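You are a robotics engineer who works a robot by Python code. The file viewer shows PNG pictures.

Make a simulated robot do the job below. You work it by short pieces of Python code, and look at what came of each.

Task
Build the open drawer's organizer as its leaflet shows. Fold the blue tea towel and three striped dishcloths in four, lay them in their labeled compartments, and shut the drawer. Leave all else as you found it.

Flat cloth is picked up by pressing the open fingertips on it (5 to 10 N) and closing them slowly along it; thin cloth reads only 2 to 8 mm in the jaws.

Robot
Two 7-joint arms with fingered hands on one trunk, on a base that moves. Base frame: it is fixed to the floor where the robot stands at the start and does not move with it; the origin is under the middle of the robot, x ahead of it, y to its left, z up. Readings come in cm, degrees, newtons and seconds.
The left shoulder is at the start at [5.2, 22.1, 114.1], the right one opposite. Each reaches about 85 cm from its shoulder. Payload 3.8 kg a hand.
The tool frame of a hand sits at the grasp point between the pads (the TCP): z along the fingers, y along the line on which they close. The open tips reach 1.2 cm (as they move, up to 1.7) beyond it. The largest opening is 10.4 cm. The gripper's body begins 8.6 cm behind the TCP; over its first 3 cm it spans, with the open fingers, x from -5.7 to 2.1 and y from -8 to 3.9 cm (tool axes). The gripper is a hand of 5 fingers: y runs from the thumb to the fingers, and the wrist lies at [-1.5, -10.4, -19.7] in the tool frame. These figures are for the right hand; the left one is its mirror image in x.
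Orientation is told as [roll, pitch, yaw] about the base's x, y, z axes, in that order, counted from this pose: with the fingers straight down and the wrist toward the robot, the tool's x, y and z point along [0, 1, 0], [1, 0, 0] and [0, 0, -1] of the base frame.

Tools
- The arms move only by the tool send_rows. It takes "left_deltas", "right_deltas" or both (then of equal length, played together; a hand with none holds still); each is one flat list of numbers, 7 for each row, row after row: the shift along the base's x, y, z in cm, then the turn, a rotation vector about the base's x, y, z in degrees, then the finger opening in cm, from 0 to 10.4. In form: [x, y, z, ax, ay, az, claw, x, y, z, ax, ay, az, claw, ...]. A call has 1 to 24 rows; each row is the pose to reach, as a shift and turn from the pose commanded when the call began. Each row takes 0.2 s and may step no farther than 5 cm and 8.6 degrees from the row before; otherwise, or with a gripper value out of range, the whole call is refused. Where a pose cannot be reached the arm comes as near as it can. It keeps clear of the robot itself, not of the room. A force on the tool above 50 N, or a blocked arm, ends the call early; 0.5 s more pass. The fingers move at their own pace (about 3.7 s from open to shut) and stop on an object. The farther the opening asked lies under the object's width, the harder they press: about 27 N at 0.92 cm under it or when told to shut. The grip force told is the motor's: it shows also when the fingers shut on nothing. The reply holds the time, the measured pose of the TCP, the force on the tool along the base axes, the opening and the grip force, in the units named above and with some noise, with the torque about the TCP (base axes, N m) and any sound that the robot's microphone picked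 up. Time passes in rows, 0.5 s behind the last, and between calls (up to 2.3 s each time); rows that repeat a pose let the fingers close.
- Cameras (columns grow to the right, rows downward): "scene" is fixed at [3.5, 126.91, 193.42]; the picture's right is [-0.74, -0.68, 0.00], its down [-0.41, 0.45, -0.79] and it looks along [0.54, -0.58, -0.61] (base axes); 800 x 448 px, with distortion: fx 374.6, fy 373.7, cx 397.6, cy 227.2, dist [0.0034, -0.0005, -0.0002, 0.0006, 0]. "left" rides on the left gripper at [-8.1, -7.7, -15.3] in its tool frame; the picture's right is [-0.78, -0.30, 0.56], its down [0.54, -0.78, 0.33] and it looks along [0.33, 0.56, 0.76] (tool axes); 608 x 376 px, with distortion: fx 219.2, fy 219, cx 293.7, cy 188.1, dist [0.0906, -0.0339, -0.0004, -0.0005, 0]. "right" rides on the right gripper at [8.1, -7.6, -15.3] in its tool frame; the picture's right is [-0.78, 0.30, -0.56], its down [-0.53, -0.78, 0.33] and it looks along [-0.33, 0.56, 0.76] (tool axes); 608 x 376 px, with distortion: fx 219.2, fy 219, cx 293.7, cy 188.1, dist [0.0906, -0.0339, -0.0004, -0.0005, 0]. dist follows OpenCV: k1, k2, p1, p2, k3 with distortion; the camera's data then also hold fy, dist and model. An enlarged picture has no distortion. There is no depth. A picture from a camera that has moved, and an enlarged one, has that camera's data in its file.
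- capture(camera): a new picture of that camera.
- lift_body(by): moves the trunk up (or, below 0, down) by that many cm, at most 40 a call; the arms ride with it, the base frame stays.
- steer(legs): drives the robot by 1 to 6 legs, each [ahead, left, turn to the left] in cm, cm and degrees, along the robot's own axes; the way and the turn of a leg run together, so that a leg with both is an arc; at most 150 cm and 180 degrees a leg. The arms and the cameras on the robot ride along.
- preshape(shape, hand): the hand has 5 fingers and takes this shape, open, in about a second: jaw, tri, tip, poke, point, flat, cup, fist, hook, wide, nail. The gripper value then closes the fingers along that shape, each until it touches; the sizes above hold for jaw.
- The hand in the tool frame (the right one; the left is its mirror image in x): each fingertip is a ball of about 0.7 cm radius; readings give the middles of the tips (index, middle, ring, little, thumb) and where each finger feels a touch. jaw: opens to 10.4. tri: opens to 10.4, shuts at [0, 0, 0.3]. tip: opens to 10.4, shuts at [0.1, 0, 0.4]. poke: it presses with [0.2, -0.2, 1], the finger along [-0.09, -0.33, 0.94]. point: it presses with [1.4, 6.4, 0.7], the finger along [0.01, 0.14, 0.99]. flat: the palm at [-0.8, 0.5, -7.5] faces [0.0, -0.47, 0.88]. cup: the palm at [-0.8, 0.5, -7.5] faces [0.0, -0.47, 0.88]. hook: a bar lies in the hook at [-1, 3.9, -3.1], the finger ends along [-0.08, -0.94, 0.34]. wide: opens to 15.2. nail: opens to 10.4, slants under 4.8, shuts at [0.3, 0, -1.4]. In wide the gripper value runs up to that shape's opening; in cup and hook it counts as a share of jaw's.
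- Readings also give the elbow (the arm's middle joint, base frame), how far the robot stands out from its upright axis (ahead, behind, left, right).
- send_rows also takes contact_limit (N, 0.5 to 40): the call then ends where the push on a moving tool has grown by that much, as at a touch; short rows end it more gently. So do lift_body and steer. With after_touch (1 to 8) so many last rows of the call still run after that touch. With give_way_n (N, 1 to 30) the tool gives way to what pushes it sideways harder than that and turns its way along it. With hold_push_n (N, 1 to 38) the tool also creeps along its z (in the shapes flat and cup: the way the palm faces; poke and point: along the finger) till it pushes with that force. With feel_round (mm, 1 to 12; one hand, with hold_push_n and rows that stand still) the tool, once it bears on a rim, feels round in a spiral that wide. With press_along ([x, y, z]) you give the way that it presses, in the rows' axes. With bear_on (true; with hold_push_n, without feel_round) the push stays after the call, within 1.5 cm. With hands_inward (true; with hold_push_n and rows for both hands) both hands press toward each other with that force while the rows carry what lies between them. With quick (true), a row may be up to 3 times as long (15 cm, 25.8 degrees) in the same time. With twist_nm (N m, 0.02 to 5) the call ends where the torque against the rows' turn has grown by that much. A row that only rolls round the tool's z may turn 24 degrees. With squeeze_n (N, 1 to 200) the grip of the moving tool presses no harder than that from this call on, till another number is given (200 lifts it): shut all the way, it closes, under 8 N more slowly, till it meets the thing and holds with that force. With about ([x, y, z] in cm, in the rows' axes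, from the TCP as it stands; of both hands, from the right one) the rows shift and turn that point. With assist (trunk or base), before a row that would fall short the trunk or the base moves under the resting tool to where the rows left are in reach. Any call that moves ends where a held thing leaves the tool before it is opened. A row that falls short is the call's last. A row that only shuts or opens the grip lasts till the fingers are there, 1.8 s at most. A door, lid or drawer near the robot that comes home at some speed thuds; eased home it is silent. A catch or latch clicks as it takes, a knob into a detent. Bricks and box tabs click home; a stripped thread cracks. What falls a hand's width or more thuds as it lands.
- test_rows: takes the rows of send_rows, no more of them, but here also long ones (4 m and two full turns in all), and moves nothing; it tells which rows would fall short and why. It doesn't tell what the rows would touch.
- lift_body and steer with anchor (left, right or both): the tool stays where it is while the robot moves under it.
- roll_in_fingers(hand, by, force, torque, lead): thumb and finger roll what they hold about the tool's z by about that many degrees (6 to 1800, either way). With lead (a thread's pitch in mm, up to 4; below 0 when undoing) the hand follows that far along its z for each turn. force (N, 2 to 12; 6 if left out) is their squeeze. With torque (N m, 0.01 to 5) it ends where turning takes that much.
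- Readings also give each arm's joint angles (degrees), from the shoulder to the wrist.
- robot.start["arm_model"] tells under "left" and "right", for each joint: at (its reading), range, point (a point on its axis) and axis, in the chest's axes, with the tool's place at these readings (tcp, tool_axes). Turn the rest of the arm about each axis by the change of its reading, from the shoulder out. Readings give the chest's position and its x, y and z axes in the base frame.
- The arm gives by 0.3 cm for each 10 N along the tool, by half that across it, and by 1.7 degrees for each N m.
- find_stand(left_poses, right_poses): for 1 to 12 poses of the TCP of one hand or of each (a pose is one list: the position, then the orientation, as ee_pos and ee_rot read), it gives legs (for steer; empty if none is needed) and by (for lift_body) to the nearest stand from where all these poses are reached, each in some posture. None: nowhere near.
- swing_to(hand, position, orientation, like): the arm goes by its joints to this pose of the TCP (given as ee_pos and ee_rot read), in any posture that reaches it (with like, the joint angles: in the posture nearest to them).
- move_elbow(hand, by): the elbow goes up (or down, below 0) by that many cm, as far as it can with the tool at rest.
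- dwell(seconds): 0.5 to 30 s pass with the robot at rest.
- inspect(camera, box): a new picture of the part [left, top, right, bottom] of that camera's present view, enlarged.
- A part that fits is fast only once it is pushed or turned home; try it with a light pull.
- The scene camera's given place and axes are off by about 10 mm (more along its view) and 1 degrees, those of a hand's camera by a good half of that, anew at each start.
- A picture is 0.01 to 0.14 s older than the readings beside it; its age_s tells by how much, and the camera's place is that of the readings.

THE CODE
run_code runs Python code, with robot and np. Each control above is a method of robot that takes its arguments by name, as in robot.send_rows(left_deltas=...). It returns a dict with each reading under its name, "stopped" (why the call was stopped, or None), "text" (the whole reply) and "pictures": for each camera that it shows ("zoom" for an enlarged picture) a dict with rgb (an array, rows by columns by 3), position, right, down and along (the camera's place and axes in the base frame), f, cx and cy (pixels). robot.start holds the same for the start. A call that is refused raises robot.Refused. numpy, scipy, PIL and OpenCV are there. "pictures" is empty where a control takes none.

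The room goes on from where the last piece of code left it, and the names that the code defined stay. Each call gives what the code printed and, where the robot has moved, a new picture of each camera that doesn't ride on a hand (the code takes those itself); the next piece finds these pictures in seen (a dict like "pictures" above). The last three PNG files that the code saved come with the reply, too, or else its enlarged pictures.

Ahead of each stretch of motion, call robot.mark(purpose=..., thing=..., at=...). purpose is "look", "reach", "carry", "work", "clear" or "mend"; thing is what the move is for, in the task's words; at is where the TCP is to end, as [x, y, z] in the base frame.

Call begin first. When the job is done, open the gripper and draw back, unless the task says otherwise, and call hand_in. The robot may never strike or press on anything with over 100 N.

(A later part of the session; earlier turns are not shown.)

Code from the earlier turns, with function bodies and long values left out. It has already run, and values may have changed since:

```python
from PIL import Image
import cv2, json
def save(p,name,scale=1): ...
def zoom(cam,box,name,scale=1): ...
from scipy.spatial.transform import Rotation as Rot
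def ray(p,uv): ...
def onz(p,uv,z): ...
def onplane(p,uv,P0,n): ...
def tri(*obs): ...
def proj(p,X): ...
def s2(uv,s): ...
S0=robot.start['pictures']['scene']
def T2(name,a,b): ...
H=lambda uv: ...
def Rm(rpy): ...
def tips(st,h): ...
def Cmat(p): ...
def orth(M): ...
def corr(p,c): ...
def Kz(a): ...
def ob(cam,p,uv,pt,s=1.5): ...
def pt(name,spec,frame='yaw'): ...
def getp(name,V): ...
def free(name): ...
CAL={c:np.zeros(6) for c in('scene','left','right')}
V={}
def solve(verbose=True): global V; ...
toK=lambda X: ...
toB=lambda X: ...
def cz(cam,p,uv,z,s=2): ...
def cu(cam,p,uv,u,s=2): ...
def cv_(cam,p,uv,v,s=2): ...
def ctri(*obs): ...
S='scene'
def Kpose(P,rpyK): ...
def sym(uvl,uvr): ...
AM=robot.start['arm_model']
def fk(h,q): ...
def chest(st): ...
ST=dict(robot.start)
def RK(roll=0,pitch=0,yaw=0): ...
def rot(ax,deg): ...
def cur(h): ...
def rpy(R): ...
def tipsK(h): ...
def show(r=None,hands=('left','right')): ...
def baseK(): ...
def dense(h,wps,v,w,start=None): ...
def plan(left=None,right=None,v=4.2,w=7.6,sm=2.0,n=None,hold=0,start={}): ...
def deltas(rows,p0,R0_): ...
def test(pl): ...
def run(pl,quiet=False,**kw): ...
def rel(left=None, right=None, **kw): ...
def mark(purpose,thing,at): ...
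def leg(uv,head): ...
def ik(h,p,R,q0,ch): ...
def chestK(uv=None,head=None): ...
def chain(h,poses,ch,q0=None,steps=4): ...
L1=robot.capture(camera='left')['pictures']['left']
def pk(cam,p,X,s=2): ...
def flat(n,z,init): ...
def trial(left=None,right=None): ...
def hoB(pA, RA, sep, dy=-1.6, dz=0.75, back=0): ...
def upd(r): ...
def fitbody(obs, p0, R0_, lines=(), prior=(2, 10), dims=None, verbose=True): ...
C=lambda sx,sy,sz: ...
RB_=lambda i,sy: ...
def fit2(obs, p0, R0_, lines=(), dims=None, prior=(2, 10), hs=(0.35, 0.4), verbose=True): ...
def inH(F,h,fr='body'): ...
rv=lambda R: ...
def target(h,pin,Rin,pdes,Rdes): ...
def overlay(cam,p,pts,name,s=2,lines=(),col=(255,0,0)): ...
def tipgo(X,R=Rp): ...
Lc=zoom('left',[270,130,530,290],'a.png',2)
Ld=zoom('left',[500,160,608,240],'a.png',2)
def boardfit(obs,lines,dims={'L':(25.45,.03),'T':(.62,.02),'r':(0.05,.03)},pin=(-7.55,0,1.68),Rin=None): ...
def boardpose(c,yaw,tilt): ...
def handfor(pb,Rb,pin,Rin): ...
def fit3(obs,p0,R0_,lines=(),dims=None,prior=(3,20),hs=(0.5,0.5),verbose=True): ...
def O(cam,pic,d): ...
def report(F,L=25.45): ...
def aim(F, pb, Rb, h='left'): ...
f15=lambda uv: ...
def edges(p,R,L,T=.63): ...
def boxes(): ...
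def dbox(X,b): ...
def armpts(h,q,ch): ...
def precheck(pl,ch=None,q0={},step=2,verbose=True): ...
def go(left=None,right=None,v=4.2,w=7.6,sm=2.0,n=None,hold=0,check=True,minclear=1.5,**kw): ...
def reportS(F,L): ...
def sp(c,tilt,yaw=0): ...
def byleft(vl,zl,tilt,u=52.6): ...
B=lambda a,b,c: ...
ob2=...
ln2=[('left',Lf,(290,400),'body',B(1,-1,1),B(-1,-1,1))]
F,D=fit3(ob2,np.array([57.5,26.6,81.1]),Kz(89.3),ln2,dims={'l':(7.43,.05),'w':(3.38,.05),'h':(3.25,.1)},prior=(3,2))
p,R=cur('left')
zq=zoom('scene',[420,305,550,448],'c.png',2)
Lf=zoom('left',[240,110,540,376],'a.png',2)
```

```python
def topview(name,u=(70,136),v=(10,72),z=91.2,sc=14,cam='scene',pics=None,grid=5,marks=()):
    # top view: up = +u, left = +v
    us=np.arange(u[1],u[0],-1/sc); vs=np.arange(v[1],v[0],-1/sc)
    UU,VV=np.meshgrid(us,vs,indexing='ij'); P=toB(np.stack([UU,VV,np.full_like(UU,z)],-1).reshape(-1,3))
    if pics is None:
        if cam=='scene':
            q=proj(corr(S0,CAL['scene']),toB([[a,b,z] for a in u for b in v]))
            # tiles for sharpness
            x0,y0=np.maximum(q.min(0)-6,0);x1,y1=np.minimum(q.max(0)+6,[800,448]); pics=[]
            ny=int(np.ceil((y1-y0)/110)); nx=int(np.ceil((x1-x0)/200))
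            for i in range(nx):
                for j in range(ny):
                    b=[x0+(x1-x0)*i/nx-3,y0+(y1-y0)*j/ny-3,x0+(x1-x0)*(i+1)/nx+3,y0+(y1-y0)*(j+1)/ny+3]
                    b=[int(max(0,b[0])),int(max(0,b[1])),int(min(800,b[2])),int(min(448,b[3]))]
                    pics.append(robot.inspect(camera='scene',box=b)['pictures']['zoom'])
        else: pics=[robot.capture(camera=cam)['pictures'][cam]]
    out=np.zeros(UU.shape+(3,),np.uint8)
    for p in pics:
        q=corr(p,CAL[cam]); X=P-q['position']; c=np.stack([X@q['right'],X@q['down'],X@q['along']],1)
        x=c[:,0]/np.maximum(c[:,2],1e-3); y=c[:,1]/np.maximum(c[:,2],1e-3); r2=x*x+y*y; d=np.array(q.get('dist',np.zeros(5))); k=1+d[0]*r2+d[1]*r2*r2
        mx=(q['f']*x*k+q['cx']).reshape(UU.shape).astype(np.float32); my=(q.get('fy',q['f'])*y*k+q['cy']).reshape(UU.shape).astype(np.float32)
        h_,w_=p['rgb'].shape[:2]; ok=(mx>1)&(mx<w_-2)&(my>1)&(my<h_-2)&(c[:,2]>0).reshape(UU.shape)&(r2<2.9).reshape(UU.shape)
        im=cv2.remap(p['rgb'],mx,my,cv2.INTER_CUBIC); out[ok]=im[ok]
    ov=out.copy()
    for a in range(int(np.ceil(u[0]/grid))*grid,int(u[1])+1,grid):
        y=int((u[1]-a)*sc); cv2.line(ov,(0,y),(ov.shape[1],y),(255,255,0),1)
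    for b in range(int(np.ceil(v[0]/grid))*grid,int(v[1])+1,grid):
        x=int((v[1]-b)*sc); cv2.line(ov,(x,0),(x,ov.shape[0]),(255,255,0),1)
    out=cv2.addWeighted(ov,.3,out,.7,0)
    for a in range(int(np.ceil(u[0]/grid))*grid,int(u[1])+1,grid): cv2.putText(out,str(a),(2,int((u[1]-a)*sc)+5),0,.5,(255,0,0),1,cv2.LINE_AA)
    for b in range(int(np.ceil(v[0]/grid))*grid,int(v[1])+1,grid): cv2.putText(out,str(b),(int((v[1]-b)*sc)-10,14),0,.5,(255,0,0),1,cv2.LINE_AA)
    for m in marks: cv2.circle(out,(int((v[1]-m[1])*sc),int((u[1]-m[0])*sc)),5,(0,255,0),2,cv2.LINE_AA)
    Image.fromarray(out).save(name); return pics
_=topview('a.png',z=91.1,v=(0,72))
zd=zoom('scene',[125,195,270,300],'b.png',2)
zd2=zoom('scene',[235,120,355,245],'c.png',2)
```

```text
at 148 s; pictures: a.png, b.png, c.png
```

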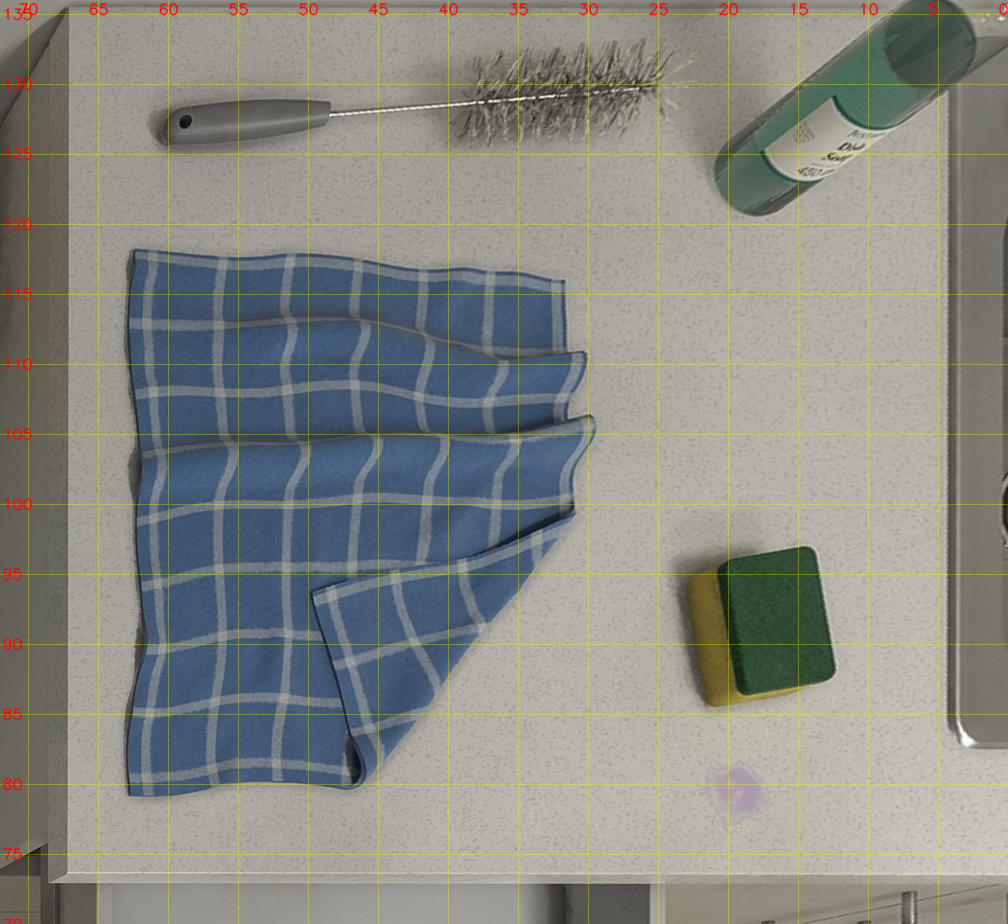

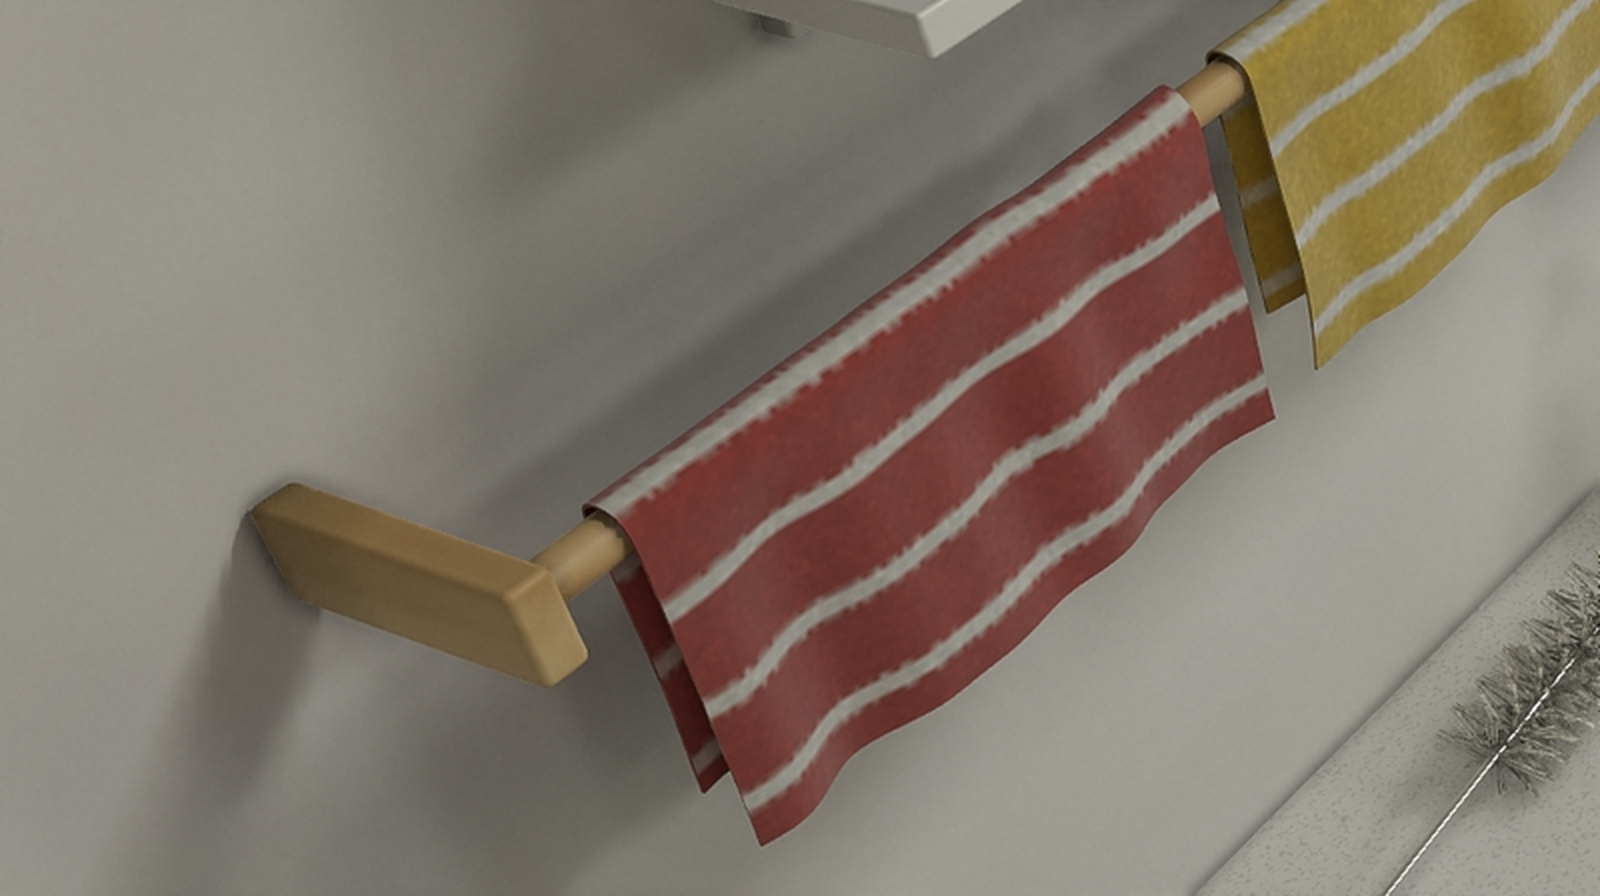

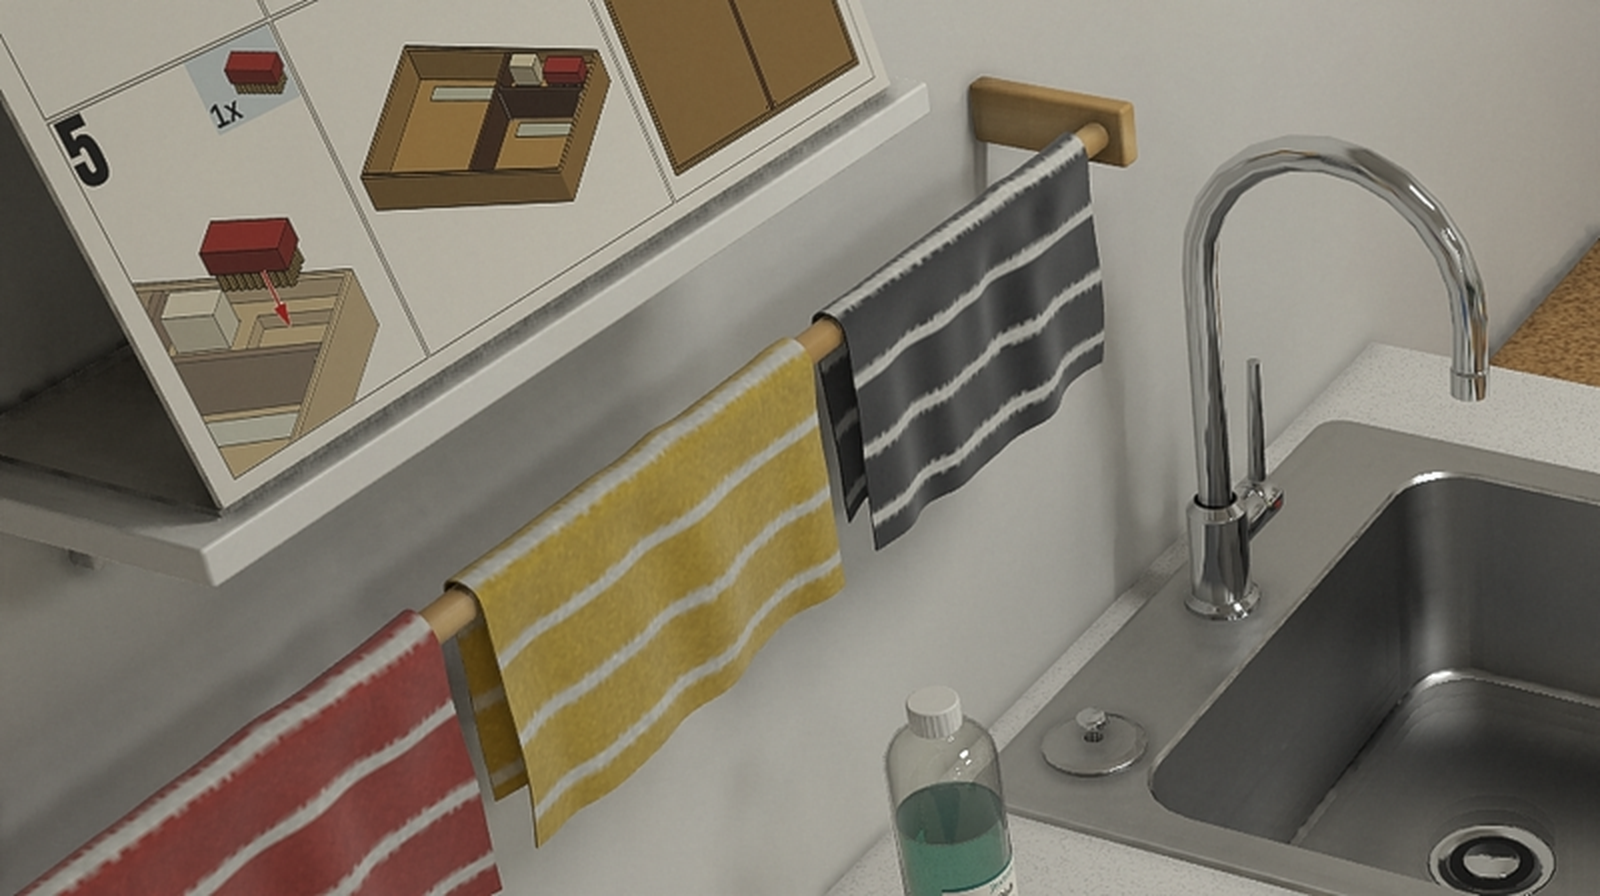

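```python
UW=135.2
a=cu(S,zd,(248,509),UW); print('bracket wall top-left',a, 'bottom',cu(S,zd,(296,596),UW))
print('bracket front top-left',cv_(S,zd,(505,598),a[1]),'bottom',cv_(S,zd,(548,688),a[1]))
b=cu(S,zd2,(968,84),UW); print('right bracket',b,cu(S,zd2,(975,137),UW),cv_(S,zd2,(1120,107),b[1]),cv_(S,zd2,(1092,137),b[1]))
for ur in (127.0,):
  print('rod',[cu(S,zd,uv,ur) for uv in [(575,555),(1212,95)]],[cu(S,zd2,uv,ur) for uv in [(446,613),(820,337),(1090,138)]])
  print('red front',[cu(S,zd,uv,ur-1.2) for uv in [(630,535),(762,846),(1275,418),(1198,120)]],'back',cu(S,zd,(703,793),ur+1.2))
  print('yellow front',[cu(S,zd2,uv,ur-1.2) for uv in [(480,600),(538,848),(846,588),(810,355)]],'back',cu(S,zd2,(496,800),ur+1.2))
  print('grey front',[cu(S,zd2,uv,ur-1.2) for uv in [(843,328),(877,551),(1104,360),(1086,148)]],'back',cu(S,zd2,(849,523),ur+1.2))
zsh=zoom('scene',[160,130,330,215],'a.png',2)
```

```text
bracket wall top-left [135.2   75.58 132.94] bottom [135.2   75.55 129.58]
bracket front top-left [125.23  75.58 132.97] bottom [125.27  75.58 129.54]
right bracket [135.2   -9.43 132.84] [135.2   -9.49 129.57] [125.19  -9.43 133.06] [127.22  -9.43 130.93]
rod [array([127.  ,  72.33, 131.32]), array([127.  ,  45.24, 130.94])] [array([127.  ,  45.35, 131.22]), array([127.  ,  18.  , 131.18]), array([127.  ,  -8.86, 131.13])]
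red front [array([125.8 ,  71.33, 131.69]), array([125.8 ,  71.54, 118.99]), array([125.8 ,  47.52, 118.34]), array([125.8 ,  47.23, 131.4 ])] back [128.2   71.15 120.03]
yellow front [array([125.8 ,  44.52, 131.67]), array([125.8 ,  44.97, 118.78]), array([125.8 ,  20.78, 118.36]), array([125.8 ,  20.51, 131.63])] back [128.2   44.34 120.34]
grey front [array([125.8 ,  17.64, 131.75]), array([125.8 ,  17.78, 118.89]), array([125.8 ,  -6.13, 118.52]), array([125.8 ,  -6.4 , 131.69])] back [128.2   16.64 119.4 ]
at 148 s; pictures: a.png
```

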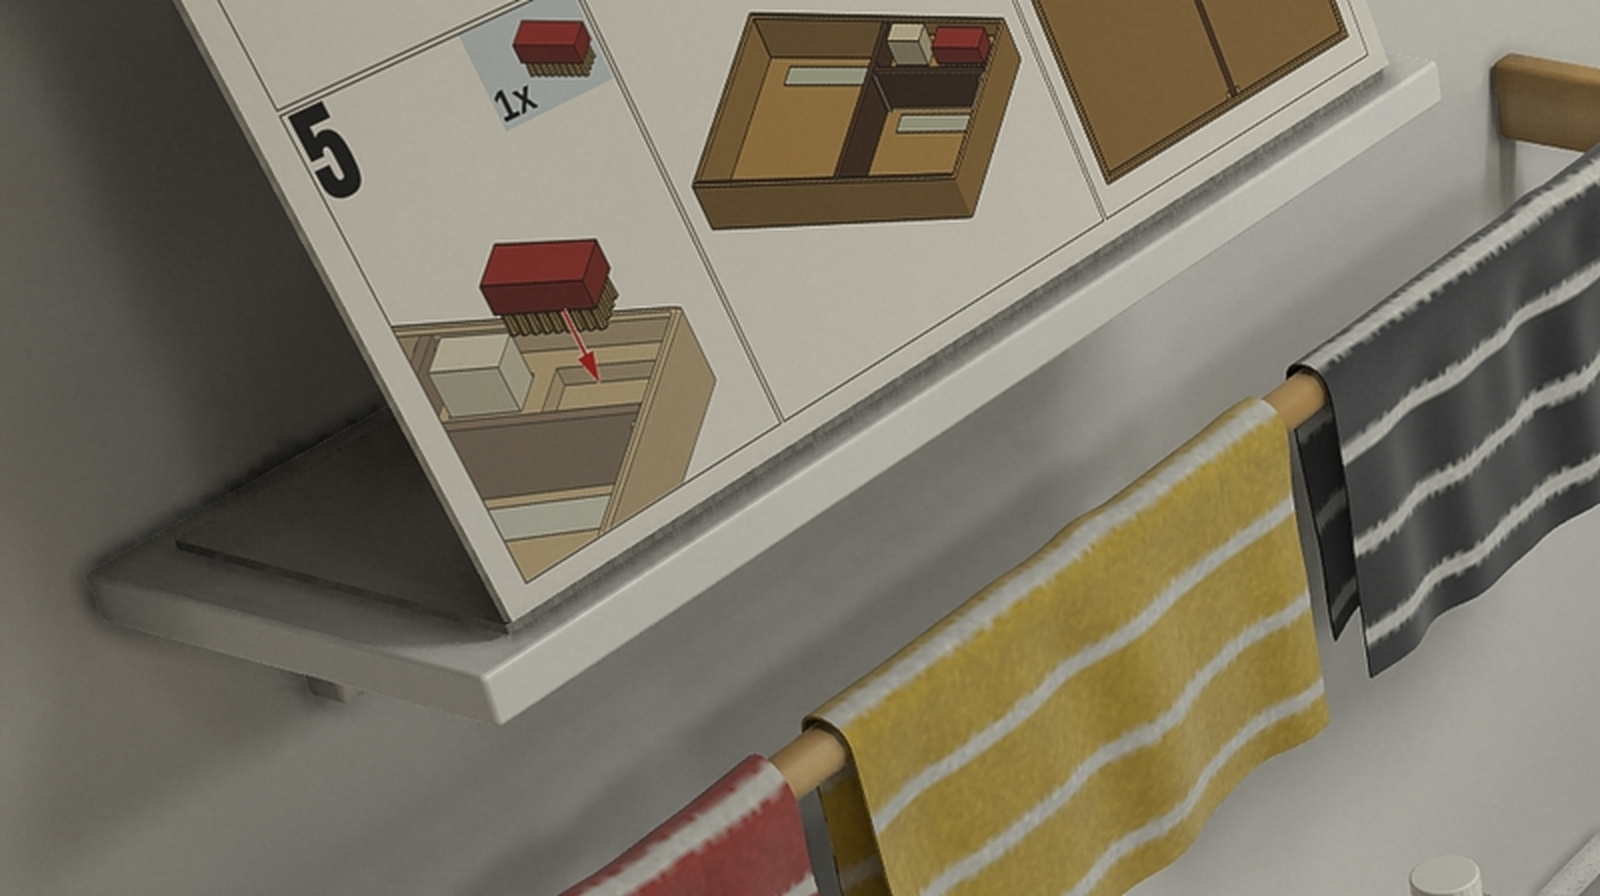

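```python
a=cu(S,zsh,(88,582),UW); print('shelf wall',a,'front',cv_(S,zsh,(483,676),a[1]),cv_(S,zsh,(501,724),a[1]))
f=cv_(S,zsh,(483,676),a[1]); print('shelf right',cu(S,zsh,(1437,62),f[0]))
b0=np.array([-0.8,41.41,0])
for z_ in(12,18,24):
    print(z_,'rim',[(cz('left',L1,uv,z_)-b0)[:2].round(1).tolist() for uv in [(1215,527),(1130,560),(1080,600),(1062,660),(1085,750)]],[(cz('left',Lc,uv,z_)-b0)[:2].round(1).tolist() for uv in [(898,183),(965,262),(1045,319)]],[(cz('left',Ld,uv,z_)-b0)[:2].round(1).tolist() for uv in [(830,450),(1215,245)]])
print('wheel',[(cz('left',L1,uv,z_)-b0).round(1) for uv in [(1012,665),(1066,592)] for z_ in(3,8)])
print('estop',ctri(('left',Ld,(513,40)),('left',L1,(1222,700)))[0]-b0)
zq=zoom('scene',[500,360,640,448],'a.png',1.5)
zq2=zoom('scene',[360,385,460,448],'b.png',1.5)
print(ST['stands out'])
```

```text
shelf wall [135.2   60.18 143.82] front [121.2   60.18 144.14] [121.13  60.18 142.68]
shelf right [121.2   14.46 143.97]
12 rim [[22.5, -2.5], [22.9, 7.6], [20.7, 15.6], [15.4, 22.1], [6.2, 26.5]] [[21.3, -2.3], [21.8, 6.3], [20.5, 13.0]] [[6.3, 26.1], [-4.6, 25.0]]
18 rim [[22.9, -0.4], [23.2, 9.1], [21.2, 16.5], [16.2, 22.7], [7.6, 26.8]] [[22.8, -0.1], [23.3, 8.0], [22.1, 14.3]] [[8.7, 26.6], [-1.6, 25.6]]
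24 rim [[23.2, 1.7], [23.5, 10.5], [21.7, 17.4], [17.0, 23.2], [8.9, 27.1]] [[24.4, 2.1], [24.8, 9.6], [23.6, 15.5]] [[11.1, 27.1], [1.5, 26.2]]
wheel [array([15.5, 27.3,  3. ]), array([16.1, 27.5,  8. ]), array([21.5, 14.8,  3. ]), array([21.8, 15.6,  8. ])]
estop [ 8.25 12.87 24.31]
[63.0, 38.0, 34.0, 57.0]
at 148 s; pictures: a.png, b.png
```

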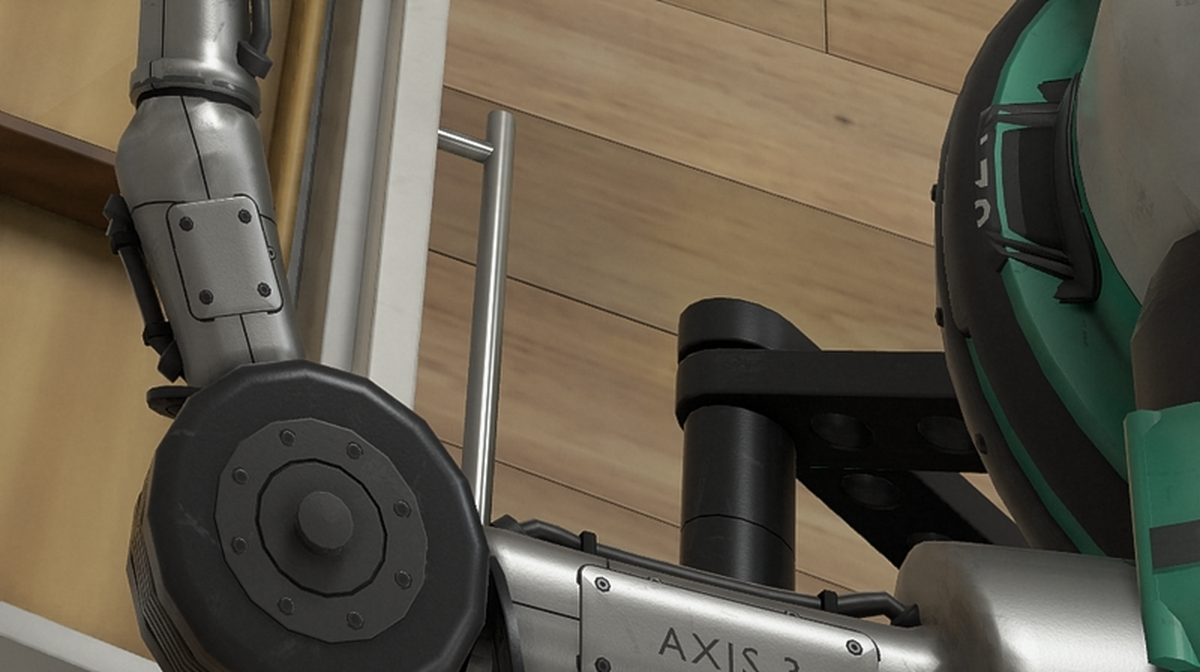

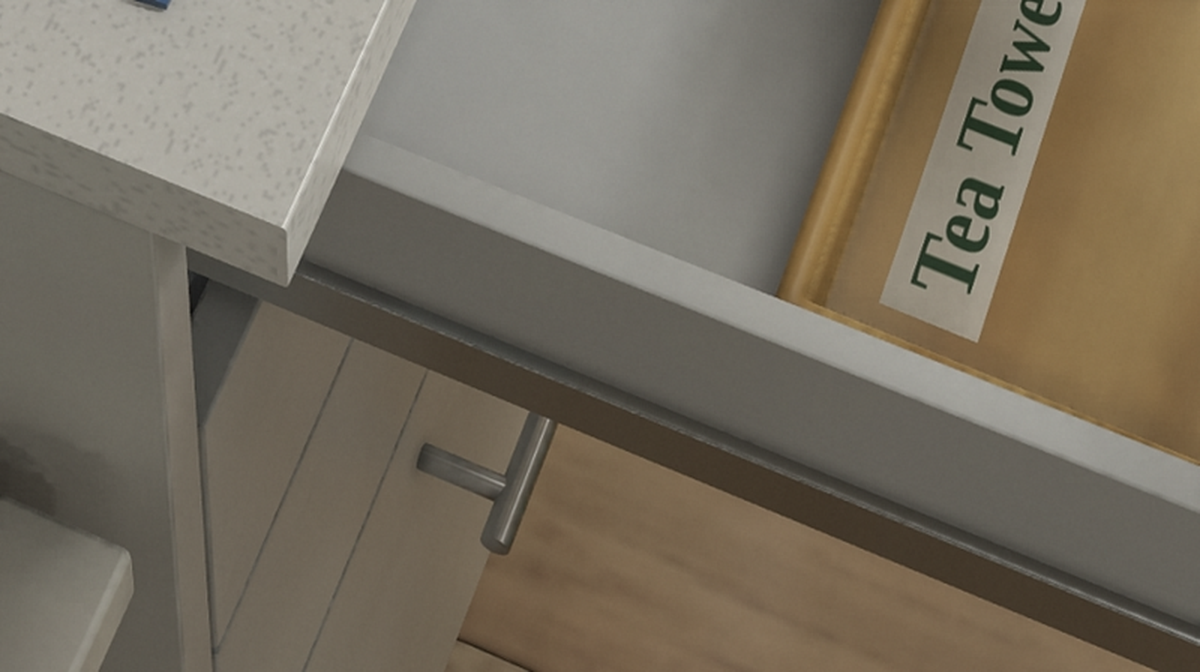

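```python
r = robot.capture(camera='scene')
print(r['text'][:3000])
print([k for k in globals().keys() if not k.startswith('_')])
from PIL import Image
im=Image.fromarray(r['pictures']['scene']['rgb']).resize((1600,896),Image.LANCZOS); im.save('s.png')
```

```text
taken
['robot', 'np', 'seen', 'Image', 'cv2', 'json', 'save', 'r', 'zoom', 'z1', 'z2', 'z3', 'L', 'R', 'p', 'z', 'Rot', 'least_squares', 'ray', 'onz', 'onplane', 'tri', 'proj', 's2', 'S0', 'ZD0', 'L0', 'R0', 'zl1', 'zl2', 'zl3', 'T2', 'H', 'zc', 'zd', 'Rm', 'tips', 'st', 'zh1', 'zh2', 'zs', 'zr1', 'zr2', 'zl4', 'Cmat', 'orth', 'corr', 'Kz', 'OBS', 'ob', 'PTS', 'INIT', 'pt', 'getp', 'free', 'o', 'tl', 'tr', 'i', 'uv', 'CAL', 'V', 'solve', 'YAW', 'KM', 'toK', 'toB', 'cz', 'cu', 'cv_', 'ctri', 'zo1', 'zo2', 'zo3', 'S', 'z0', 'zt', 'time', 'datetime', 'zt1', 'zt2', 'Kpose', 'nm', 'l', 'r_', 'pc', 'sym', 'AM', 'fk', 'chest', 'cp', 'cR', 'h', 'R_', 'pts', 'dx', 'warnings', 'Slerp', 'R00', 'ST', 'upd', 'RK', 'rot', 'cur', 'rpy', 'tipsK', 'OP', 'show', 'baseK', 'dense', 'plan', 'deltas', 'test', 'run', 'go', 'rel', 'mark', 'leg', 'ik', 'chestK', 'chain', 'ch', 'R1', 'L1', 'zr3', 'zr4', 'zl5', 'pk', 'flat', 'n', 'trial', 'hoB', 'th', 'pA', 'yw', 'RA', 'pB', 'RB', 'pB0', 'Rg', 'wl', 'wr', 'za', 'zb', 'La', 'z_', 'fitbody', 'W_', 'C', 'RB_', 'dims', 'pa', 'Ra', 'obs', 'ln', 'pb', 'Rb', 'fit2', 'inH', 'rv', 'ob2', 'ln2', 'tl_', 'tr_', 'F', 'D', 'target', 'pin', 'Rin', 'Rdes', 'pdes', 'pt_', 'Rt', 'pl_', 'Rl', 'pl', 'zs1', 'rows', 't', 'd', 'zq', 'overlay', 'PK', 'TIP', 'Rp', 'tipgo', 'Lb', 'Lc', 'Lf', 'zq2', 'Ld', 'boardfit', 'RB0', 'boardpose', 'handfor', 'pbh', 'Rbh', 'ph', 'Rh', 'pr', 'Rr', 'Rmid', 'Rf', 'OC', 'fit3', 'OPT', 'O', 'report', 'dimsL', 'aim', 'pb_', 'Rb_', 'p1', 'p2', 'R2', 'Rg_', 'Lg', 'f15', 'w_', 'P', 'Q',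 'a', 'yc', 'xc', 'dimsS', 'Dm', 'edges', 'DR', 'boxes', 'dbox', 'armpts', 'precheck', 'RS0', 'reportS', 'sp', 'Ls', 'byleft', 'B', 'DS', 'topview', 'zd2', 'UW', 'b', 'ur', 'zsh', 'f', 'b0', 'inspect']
at 148 s; pictures: s.png
```

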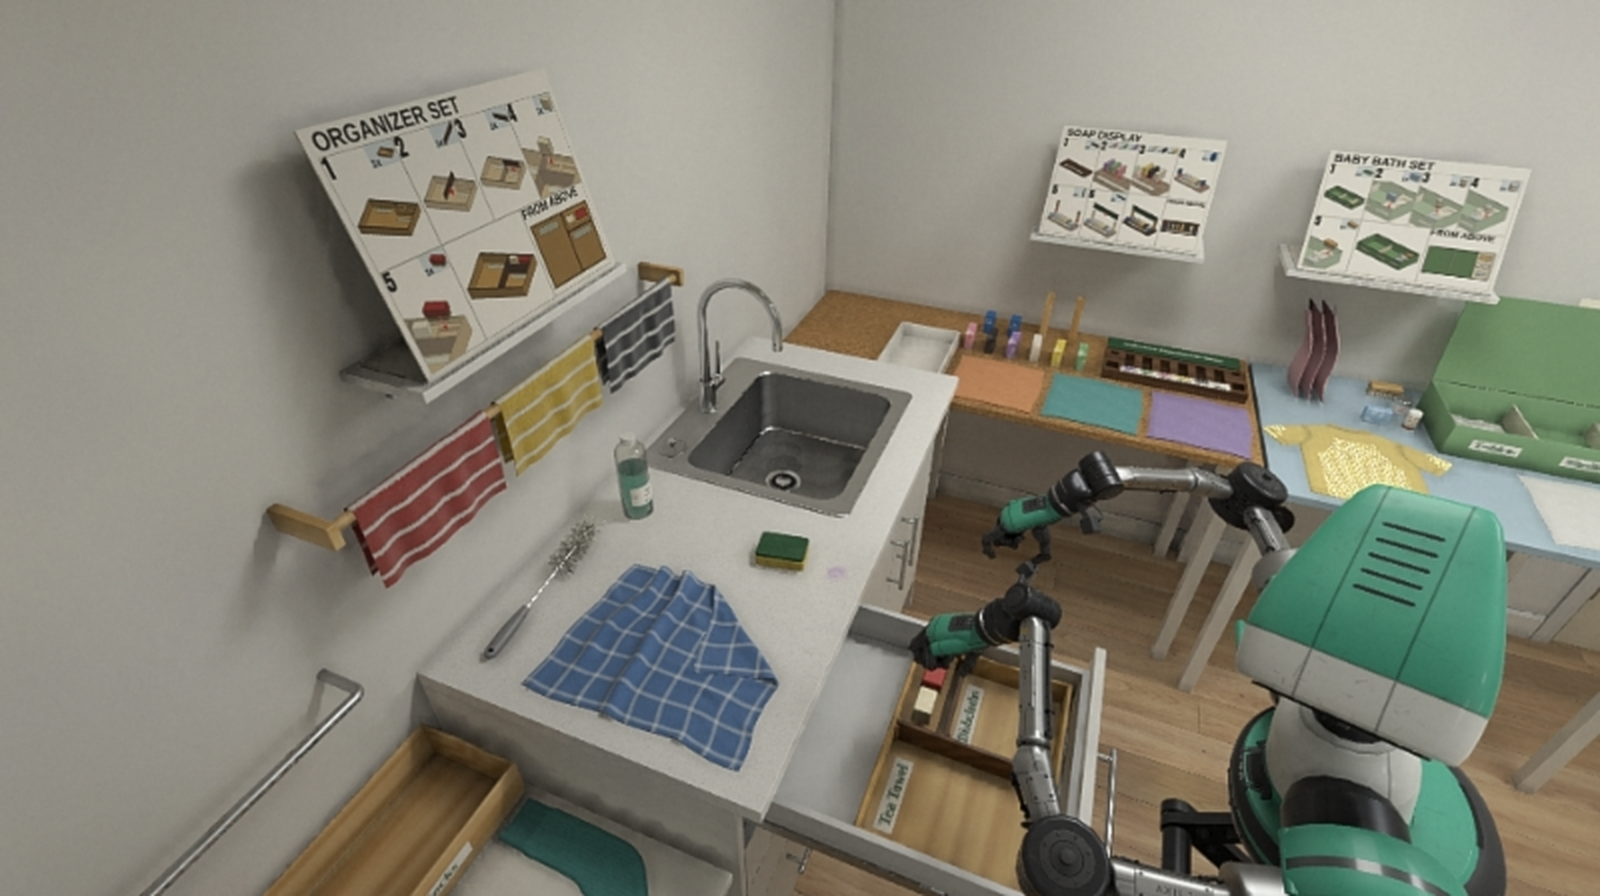

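```python
print(ST.keys())
print(ST.get('text'))
print(boxes())
```

```text
dict_keys(['stopped', 'text', 'time', 'left_ee_pos', 'left_ee_rot', 'left_force', 'left_wrist_torque', 'left_opening', 'left_gripper_force', 'left_shape', 'left_fingertips', 'left_joint angles', 'left_elbow', 'right_ee_pos', 'right_ee_rot', 'right_force', 'right_wrist_torque', 'right_opening', 'right_gripper_force', 'right_shape', 'right_fingertips', 'right_joint angles', 'right_elbow', 'trunk travel left (down, up)', 'robot x, y, heading', 'stands out', 'chest position', 'chest axes', 'pictures', 'arm_model', "left joints allow a turn about the tool's z of", "right joints allow a turn about the tool's z of", 'stopped in row 8 (right hand)', 'left_mean force', 'right_mean force', 'stopped in row 6 (right hand)', 'stopped in row 4 (right hand)', 'stopped in row 10 (left hand)', 'stopped in row 6 (left hand)', 'stopped in row 9 (right hand)', 'the left forearm leant on something, up to 26 N', 'stops so far', 'stopped in row 12 (left hand)', 'the left forearm leant on something, up to 7 N', 'stopped in row 7 (left hand)'])
time: 148.0
left_ee_pos: [38.49, 52.15, 93.83]
left_ee_rot: [0.0, 0.1, 20.0]
left_force: [0.2, 0.2, -0.1]
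left_wrist_torque: [-0.02, 0.02, -0.01]
left_opening: 4.11
left_gripper_force: 0.1
left_shape: tri
left_fingertips: [[-0.96, 2.68, 0.35], [0.9, 2.86, 0.4], [2.55, -0.69, -5.6], [3.61, -0.77, -6.14], [0.05, -2.96, 0.25]]
left_joint angles: [96.4, 13.8, -73.2, 94.0, 48.3, -95.4, 71.1]
left_elbow: [8.9, 75.3, 105.1]
right_ee_pos: [41.07, 29.22, 98.99]
right_ee_rot: [-0.1, 0.0, 31.5]
right_force: [0.3, 0.1, -0.3]
right_wrist_torque: [0.01, 0.03, 0.0]
right_opening: 6.03
right_gripper_force: 0.0
right_shape: nail
right_fingertips: [[-0.04, 3.71, -0.53], [-0.89, -0.41, -4.76], [-2.55, -0.66, -5.49], [-3.69, -0.76, -6.2], [0.0, -3.87, -0.64]]
right_joint angles: [108.8, 80.3, -76.3, 120.6, -97.9, 74.2, -149.0]
right_elbow: [15.9, -4.01, 109.09]
left joints allow a turn about the tool's z of: [140.0, -90.0]
trunk travel left (down, up): [-16.2, 29.5]
robot x, y, heading: [-15.81, 38.26, 20.5]
stands out: [63.0, 38.0, 34.0, 57.0]
chest position: [-12.6, 39.16, 108.49]
chest axes: [[0.9123, 0.3421, -0.2253], [-0.3511, 0.9363, 0.0001], [0.211, 0.079, 0.9743]]
stops so far: 1
{'front': ((30.2, 14.7, 73), (32.199999999999996, 65.5, 87.8)), 'handle': ((25.6, 28, 78), (30.3, 51, 81.5)), 'dwallL': ((31.3, 60.3, 74), (78, 62.3, 84.6)), 'dwallR': ((31.3, 18.2, 74), (78, 20, 84.6)), 'org': ((31.3, 20, 74), (61.8, 60, 82.2)), 'counter': ((73.3, -62, 87.5), (135, 67.4, 91.1)), 'cab': ((77, -62, 0), (135, 66, 88)), 'wall': ((134.8, -200, 0), (150, 200, 250)), 'shelf': ((120.5, -2, 141.5), (135, 61, 200)), 'bottle': ((120, 15, 91), (127, 22, 113)), 'tap': ((107, -25, 91), (131, -20, 124))}
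at 148 s; pictures: none, as the robot has not moved
```

```python
_=topview('t.png')
zoom('scene',[150,120,360,310],'rail.png',1)
_=zoom('scene',[250,270,410,395],'tw.png',1)
```

```text
at 148 s; pictures: t.png, rail.png, tw.png
```

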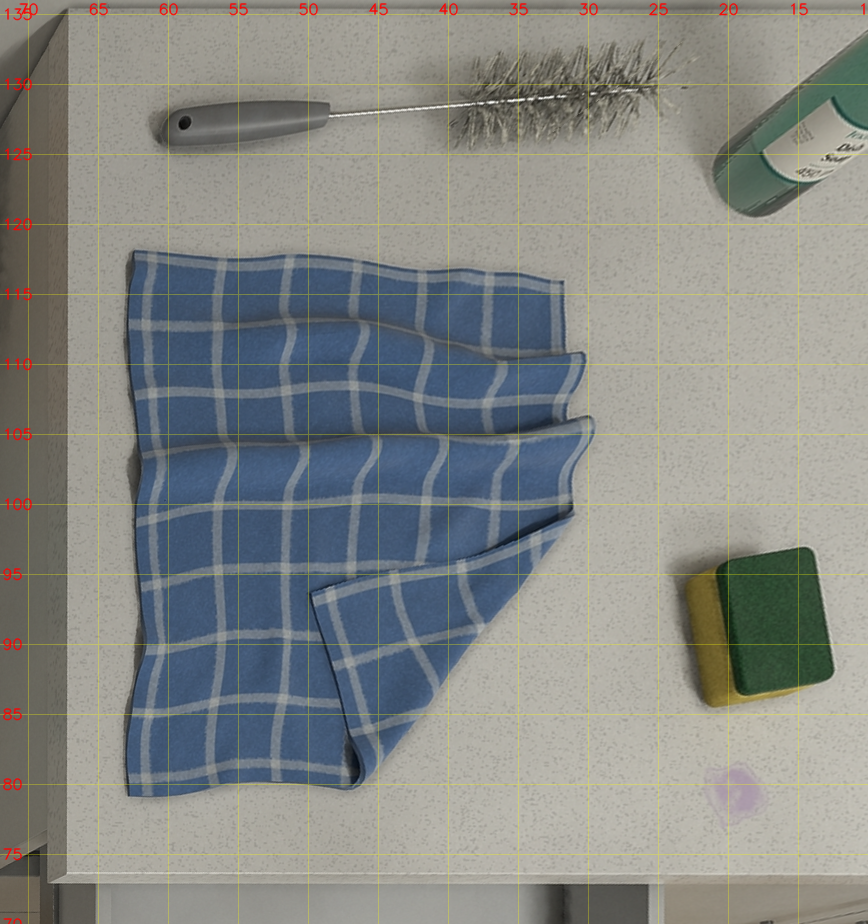

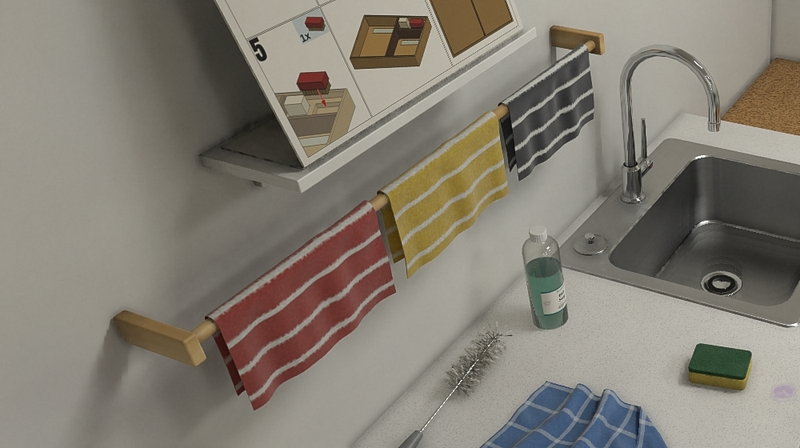

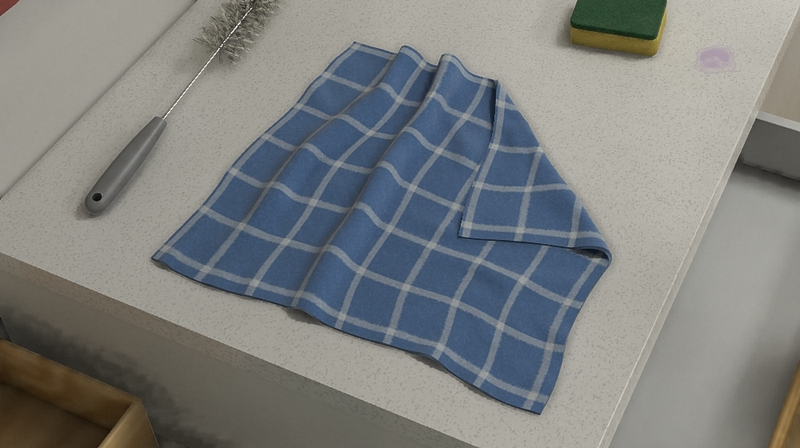

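```python
def chestAt(uv,head,lift=0):
    x=np.interp(lift,[-6,0,10,30],[3.7,1.3,-2,-2]); z=114.7+lift*1.03; pt=np.interp(lift,[-6,0,10,30],[13.2,8.5,1,0])
    M=Kz(head); return np.array([*uv,0])+M@np.array([x,0,z]), M@Rot.from_euler('y',pt,degrees=True).as_matrix()
print(chestK(), chestAt(*baseK(),-6))
print(np.array(AM['right']['range']))
ch=chestAt((45,47),0,0)
for h,s_ in(('left',1),('right',-1)):
    print(h)
    chain(h,[((112,47+13*s_,100),RK(0,0,0)),((113,47+13*s_,92.2),RK(0,0,0)),((100,47+13*s_,133),RK(0,-40,0)),((97,47+13*s_,128),RK(0,-35,0)),((80,47+13*s_,110),RK(0,-15,0)),((93,47+13*s_,93),RK(0,0,0)),
      ((112,47+10*s_,125),RK(0,-55,0)),((127,47+10*s_,131.5),RK(0,-62,0)),((112,47+10*s_,128),RK(0,-50,0)),((100,47+10*s_,93),RK(0,-10,0))],ch)
print('push')
ch=chestAt(*baseK(),0)
chain('left',[((40,42,100),RK(0,0,-40)),((27,45,94),RK(0,0,-70)),((27,45,85),RK(0,0,-70)),((45,45,85),RK(0,-15,-35)),((67,45,85),RK(0,-35,0)),((66,55,100),RK(0,0,0))],ch)
for rp in [(0,0,-70),(0,0,-45),(0,0,0),(0,-20,-45),(0,-20,0)]:
    for vv in (25,35,45,55):
        q,e,el=ik('left',np.array([27,vv,85.]),RK(*rp),np.array(ST['left_joint angles']),ch); print(rp,vv,q.round(0),round(e,1),el.round(0))
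```

```text
(array([  2.77,  41.04, 108.49]), array([[ 0.97,  0.02,  0.23],
       [-0.02,  1.  , -0.  ],
       [-0.23,  0.  ,  0.97]])) (array([  3.16,  41.32, 108.52]), array([[ 0.97,  0.02,  0.23],
       [-0.02,  1.  , -0.  ],
       [-0.23,  0.  ,  0.97]]))
[[ -66.  170.]
 [ -23.  147.]
 [-147.  147.]
 [   2.  144.]
 [-164.  164.]
 [-115.  115.]
 [-172.  172.]]
left
left [112  60 100] [ 92.  31. -70.  77.  55. -77.  44.] err 0.0 elbow [ 77.  82. 112.]
left [113.   60.   92.2] [ 85.  30. -73.  75.  51. -69.  45.] err 0.0 elbow [ 76.  81. 109.]
left [100  60 133] [113.  42. -56. 110.  45. -90.  54.] err 0.0 elbow [ 72.  87. 121.]
left [ 97  60 128] [109.  46. -56. 119.  49. -94.  58.] err 0.0 elbow [ 72.  88. 120.]
left [ 80  60 110] [ 104.   52.  -58.  144.   74. -110.   82.] err 3.03 elbow [ 70.  91. 118.]
left [93 60 93] [ 84.  55. -78. 127.  49. -83.  71.] err 1.86 elbow [ 69.  91. 110.]
left [112  57 125] [102.  39. -72. 103.  14. -66.  70.] err 0.0 elbow [ 74.  85. 117.]
left [127.   57.  131.5] [108.  16. -73.  53.   9. -38.  67.] err 0.0 elbow [ 78.  75. 120.]
left [112  57 128] [108.  37. -71.  98.  25. -68.  64.] err 0.0 elbow [ 75.  84. 119.]
left [100  57  93] [ 86.  46. -83. 117.  37. -77.  74.] err 0.0 elbow [ 72.  88. 110.]
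right
right [112  34 100] [ 102.   33.  -86.   77. -115.   70. -132.] err 0.0 elbow [ 76.  12. 116.]
right [113.   34.   92.2] [  96.   31.  -89.   75. -120.   63. -130.] err 0.0 elbow [ 77.  12. 113.]
right [100  34 133] [ 126.   46.  -72.  110. -128.   83. -120.] err 0.0 elbow [ 70.   6. 125.]
right [ 97  34 128] [ 124.   50.  -72.  119. -124.   87. -116.] err 0.0 elbow [ 69.   4. 124.]
right [ 80  34 110] [132.  58. -84. 144. -98.  95. -95.] err 3.02 elbow [ 65.   2. 124.]
right [93 34 93] [ 115.   54. -110.  127. -123.   70.  -99.] err 1.85 elbow [ 69.   3. 119.]
right [112  37 125] [ 126.   41. -100.  103. -159.   61.  -93.] err 0.0 elbow [ 72.   8. 125.]
right [127.   37.  131.5] [ 121.   17. -100.   53. -162.   35.  -96.] err 0.0 elbow [ 77.  19. 125.]
right [112  37 128] [ 131.   38.  -99.   98. -145.   60. -101.] err 0.0 elbow [ 71.   9. 127.]
right [100  37  93] [ 113.   44. -111.  117. -135.   66.  -92.] err 0.0 elbow [ 73.   7. 119.]
push
left [ 40  42 100] [ 85.  43. -66. 131.  66. -81.  45.] err 0.0 elbow [ 28.  81. 110.]
left [27 45 94] [ 76.  57. -69. 144.  80. -67.  15.] err 2.53 elbow [ 23.  86. 108.]
left [27 45 85] [ 64.  61. -80. 144.  58. -56.  14.] err 2.45 elbow [ 20.  87. 105.]
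left [45 45 85] [ 55.  54. -70. 129.  25. -52.  48.] err 0.0 elbow [ 20.  85. 102.]
left [67 45 85] [ 55.  24. -65.  87. -16. -58.  76.] err 0.0 elbow [26. 72. 96.]
left [ 66  55 100] [ 78.  28. -49.  81.  41. -87.  37.] err 0.0 elbow [ 31.  74. 107.]
(0, 0, -70) 25 [ 81.  15. -95. 122.  45. -63.  45.] 0.0 [ 33.  67. 105.]
(0, 0, -70) 35 [ 80.  37. -96. 137.  46. -59.  39.] 0.0 [ 29.  78. 106.]
(0, 0, -70) 45 [ 75.  61. -91. 144.  58. -52.  17.] 1.3 [ 21.  87. 108.]
(0, 0, -70) 55 [ 72.  87. -87. 144.  84. -42. -18.] 2.2 [ 10.  92. 112.]
(0, 0, -45) 25 [ 80.   8. -97. 123.  34. -81.  74.] 0.0 [ 33.  64. 104.]
(0, 0, -45) 35 [ 79.  30. -98. 140.  31. -78.  70.] 0.0 [ 30.  75. 105.]
(0, 0, -45) 45 [ 72.  52. -89. 144.  42. -69.  50.] 3.4 [ 24.  84. 105.]
(0, 0, -45) 55 [ 68.  85. -85. 144.  67. -44.  16.] 5.1 [ 11.  92. 112.]
(0, 0, 0) 25 [  75.   -8.  -96.  112.   33. -113.  112.] 0.0 [ 31.  56. 102.]
(0, 0, 0) 35 [  74.   11.  -97.  132.   30. -115.  112.] 0.0 [ 32.  66. 102.]
(0, 0, 0) 45 [  68.   30.  -94.  144.   24. -115.  103.] 1.9 [ 28.  75. 100.]
(0, 0, 0) 55 [  54.   47.  -76.  144.   27. -110.   84.] 6.9 [22. 82. 99.]
(0, -20, -45) 25 [  78.   13. -108.  131.    3.  -79.   86.] 0.0 [ 32.  67. 103.]
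(0, -20, -45) 35 [  67.   37. -105.  144.   -6.  -71.   74.] 1.1 [ 26.  78. 100.]
(0, -20, -45) 45 [ 52.  72. -93. 144. -14. -29.  71.] 5.5 [ 14.  90. 105.]
(0, -20, -45) 55 [  87.  103. -128.  144.   -9.    2.   63.] 4.7 [  1.  92. 113.]
(0, -20, 0) 25 [  92.  -20. -113.  112.   37. -115.  133.] 0.0 [ 31.  50. 110.]
(0, -20, 0) 35 [ 101.   -9. -119.  132.   39. -115.  145.] 0.0 [ 33.  56. 114.]
(0, -20, 0) 45 [ 107.   -3. -130.  144.   38. -115.  156.] 1.8 [ 34.  59. 116.]
(0, -20, 0) 55 [  31.   49. -100.  144.  -53. -107.   90.] 6.6 [13. 83. 94.]
at 148 s; pictures: none, as the robot has not moved
```

```python
mark('reach','drawer front (slide it part way in to get at the counter and the rail)',(26.8,32,85.3))
r=upd(robot.lift_body(by=6)); show(r); print(chestK(),ST['trunk travel left (down, up)'])
Rp_=RK(0,-12,-60)
wl=[((38,33,99),RK(0,-5,-40),1.5),((27,32,94),Rp_,0),((26.6,32,85.3),Rp_,0)]
wr=[((54,8,106),RK(0,0,5),6)]
pl=plan(left=wl,right=wr); precheck(pl); test(pl)
```

```text
t 149.3 stopped: None
stops so far: 1
left [55.04 34.24 99.69] rpy [ 0.2  0.4 -1.6] F [-0.1  0.4 -0.3] T [-0.05 -0.04 -0.02] open 4.11 grip 0.1 elb [ 32.  62. 104.] q [74, 4, -53, 89, 25, -103, 54]
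right [ 48.95  11.95 104.86] rpy [0.1 0.  9.7] F [ 0.7  0.1 -0.4] T [-0.01  0.06  0.01] open 6.03 grip 0.0 elb [ 14.  -9. 112.] q [75, 73, -46, 116, -104, 80, -151]
(array([  0.44,  41.05, 114.96]), array([[ 0.99,  0.02,  0.14],
       [-0.02,  1.  , -0.  ],
       [-0.14,  0.  ,  0.99]])) [-22.2, 23.5]
 pre left clear (2.2, 'palm', 'front', 12) joint margin (1, 4, 10) err 0.0 end elbow [19. 77. 93.] [ 40.  34. -73. 140.  18. -68.  32.]
 pre right clear (25.4, 'palm', 'dwallR', 0) joint margin (16, 7, 10) err 0.0 end elbow [ 17.  -7. 112.] [  79.   67.  -47.  103. -108.   82. -156.]
13 rows: every row is in reach
at 149 s; pictures: scene
```

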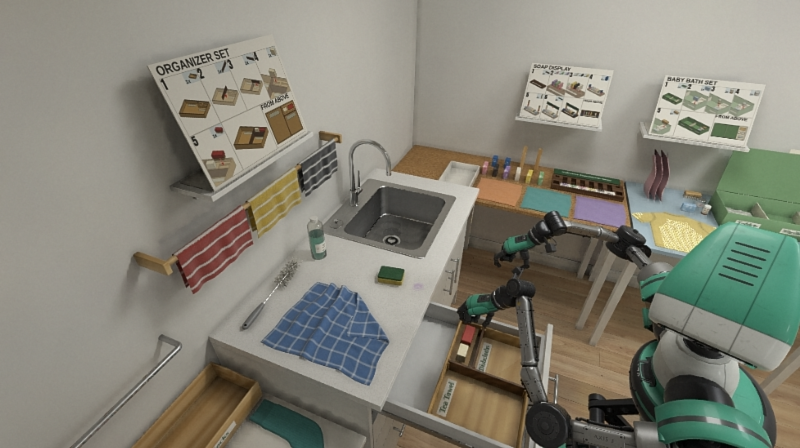

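```python
r=run(pl); print(ST['left_fingertips'])
_=zoom('scene',[430,270,630,448],'a.png',1)
save(robot.capture(camera='left')['pictures']['left'],'b.png',2)
```

```text
t 152.4 stopped: None
left joints allow a turn about the tool's z of: [240.0, -30.0] | right joints allow a turn about the tool's z of: [140.0, -10.0] | stops so far: 1
left [26.5  32.01 85.4 ] rpy [ -0.1 -12.1 -59.9] F [ 0.  -0.2  0. ] T [0.03 0.02 0.01] open 0.0 grip 3.1 elb [22. 77. 95.] q [48, 35, -79, 141, 19, -66, 38]
right [ 53.97   8.09 106.11] rpy [-0.2  0.   5.2] F [ 0.2  0.  -0.4] T [0.02 0.   0.01] open 6.03 grip 0.1 elb [ 17.  -7. 112.] q [79, 66, -47, 103, -108, 82, -156]
[[-0.87, 0.34, 0.37], [0.97, 0.42, 0.44], [2.48, -0.51, -6.13], [3.64, -0.69, -6.69], [0.0, -0.53, 0.21]]
at 152 s; pictures: scene, a.png, b.png
```

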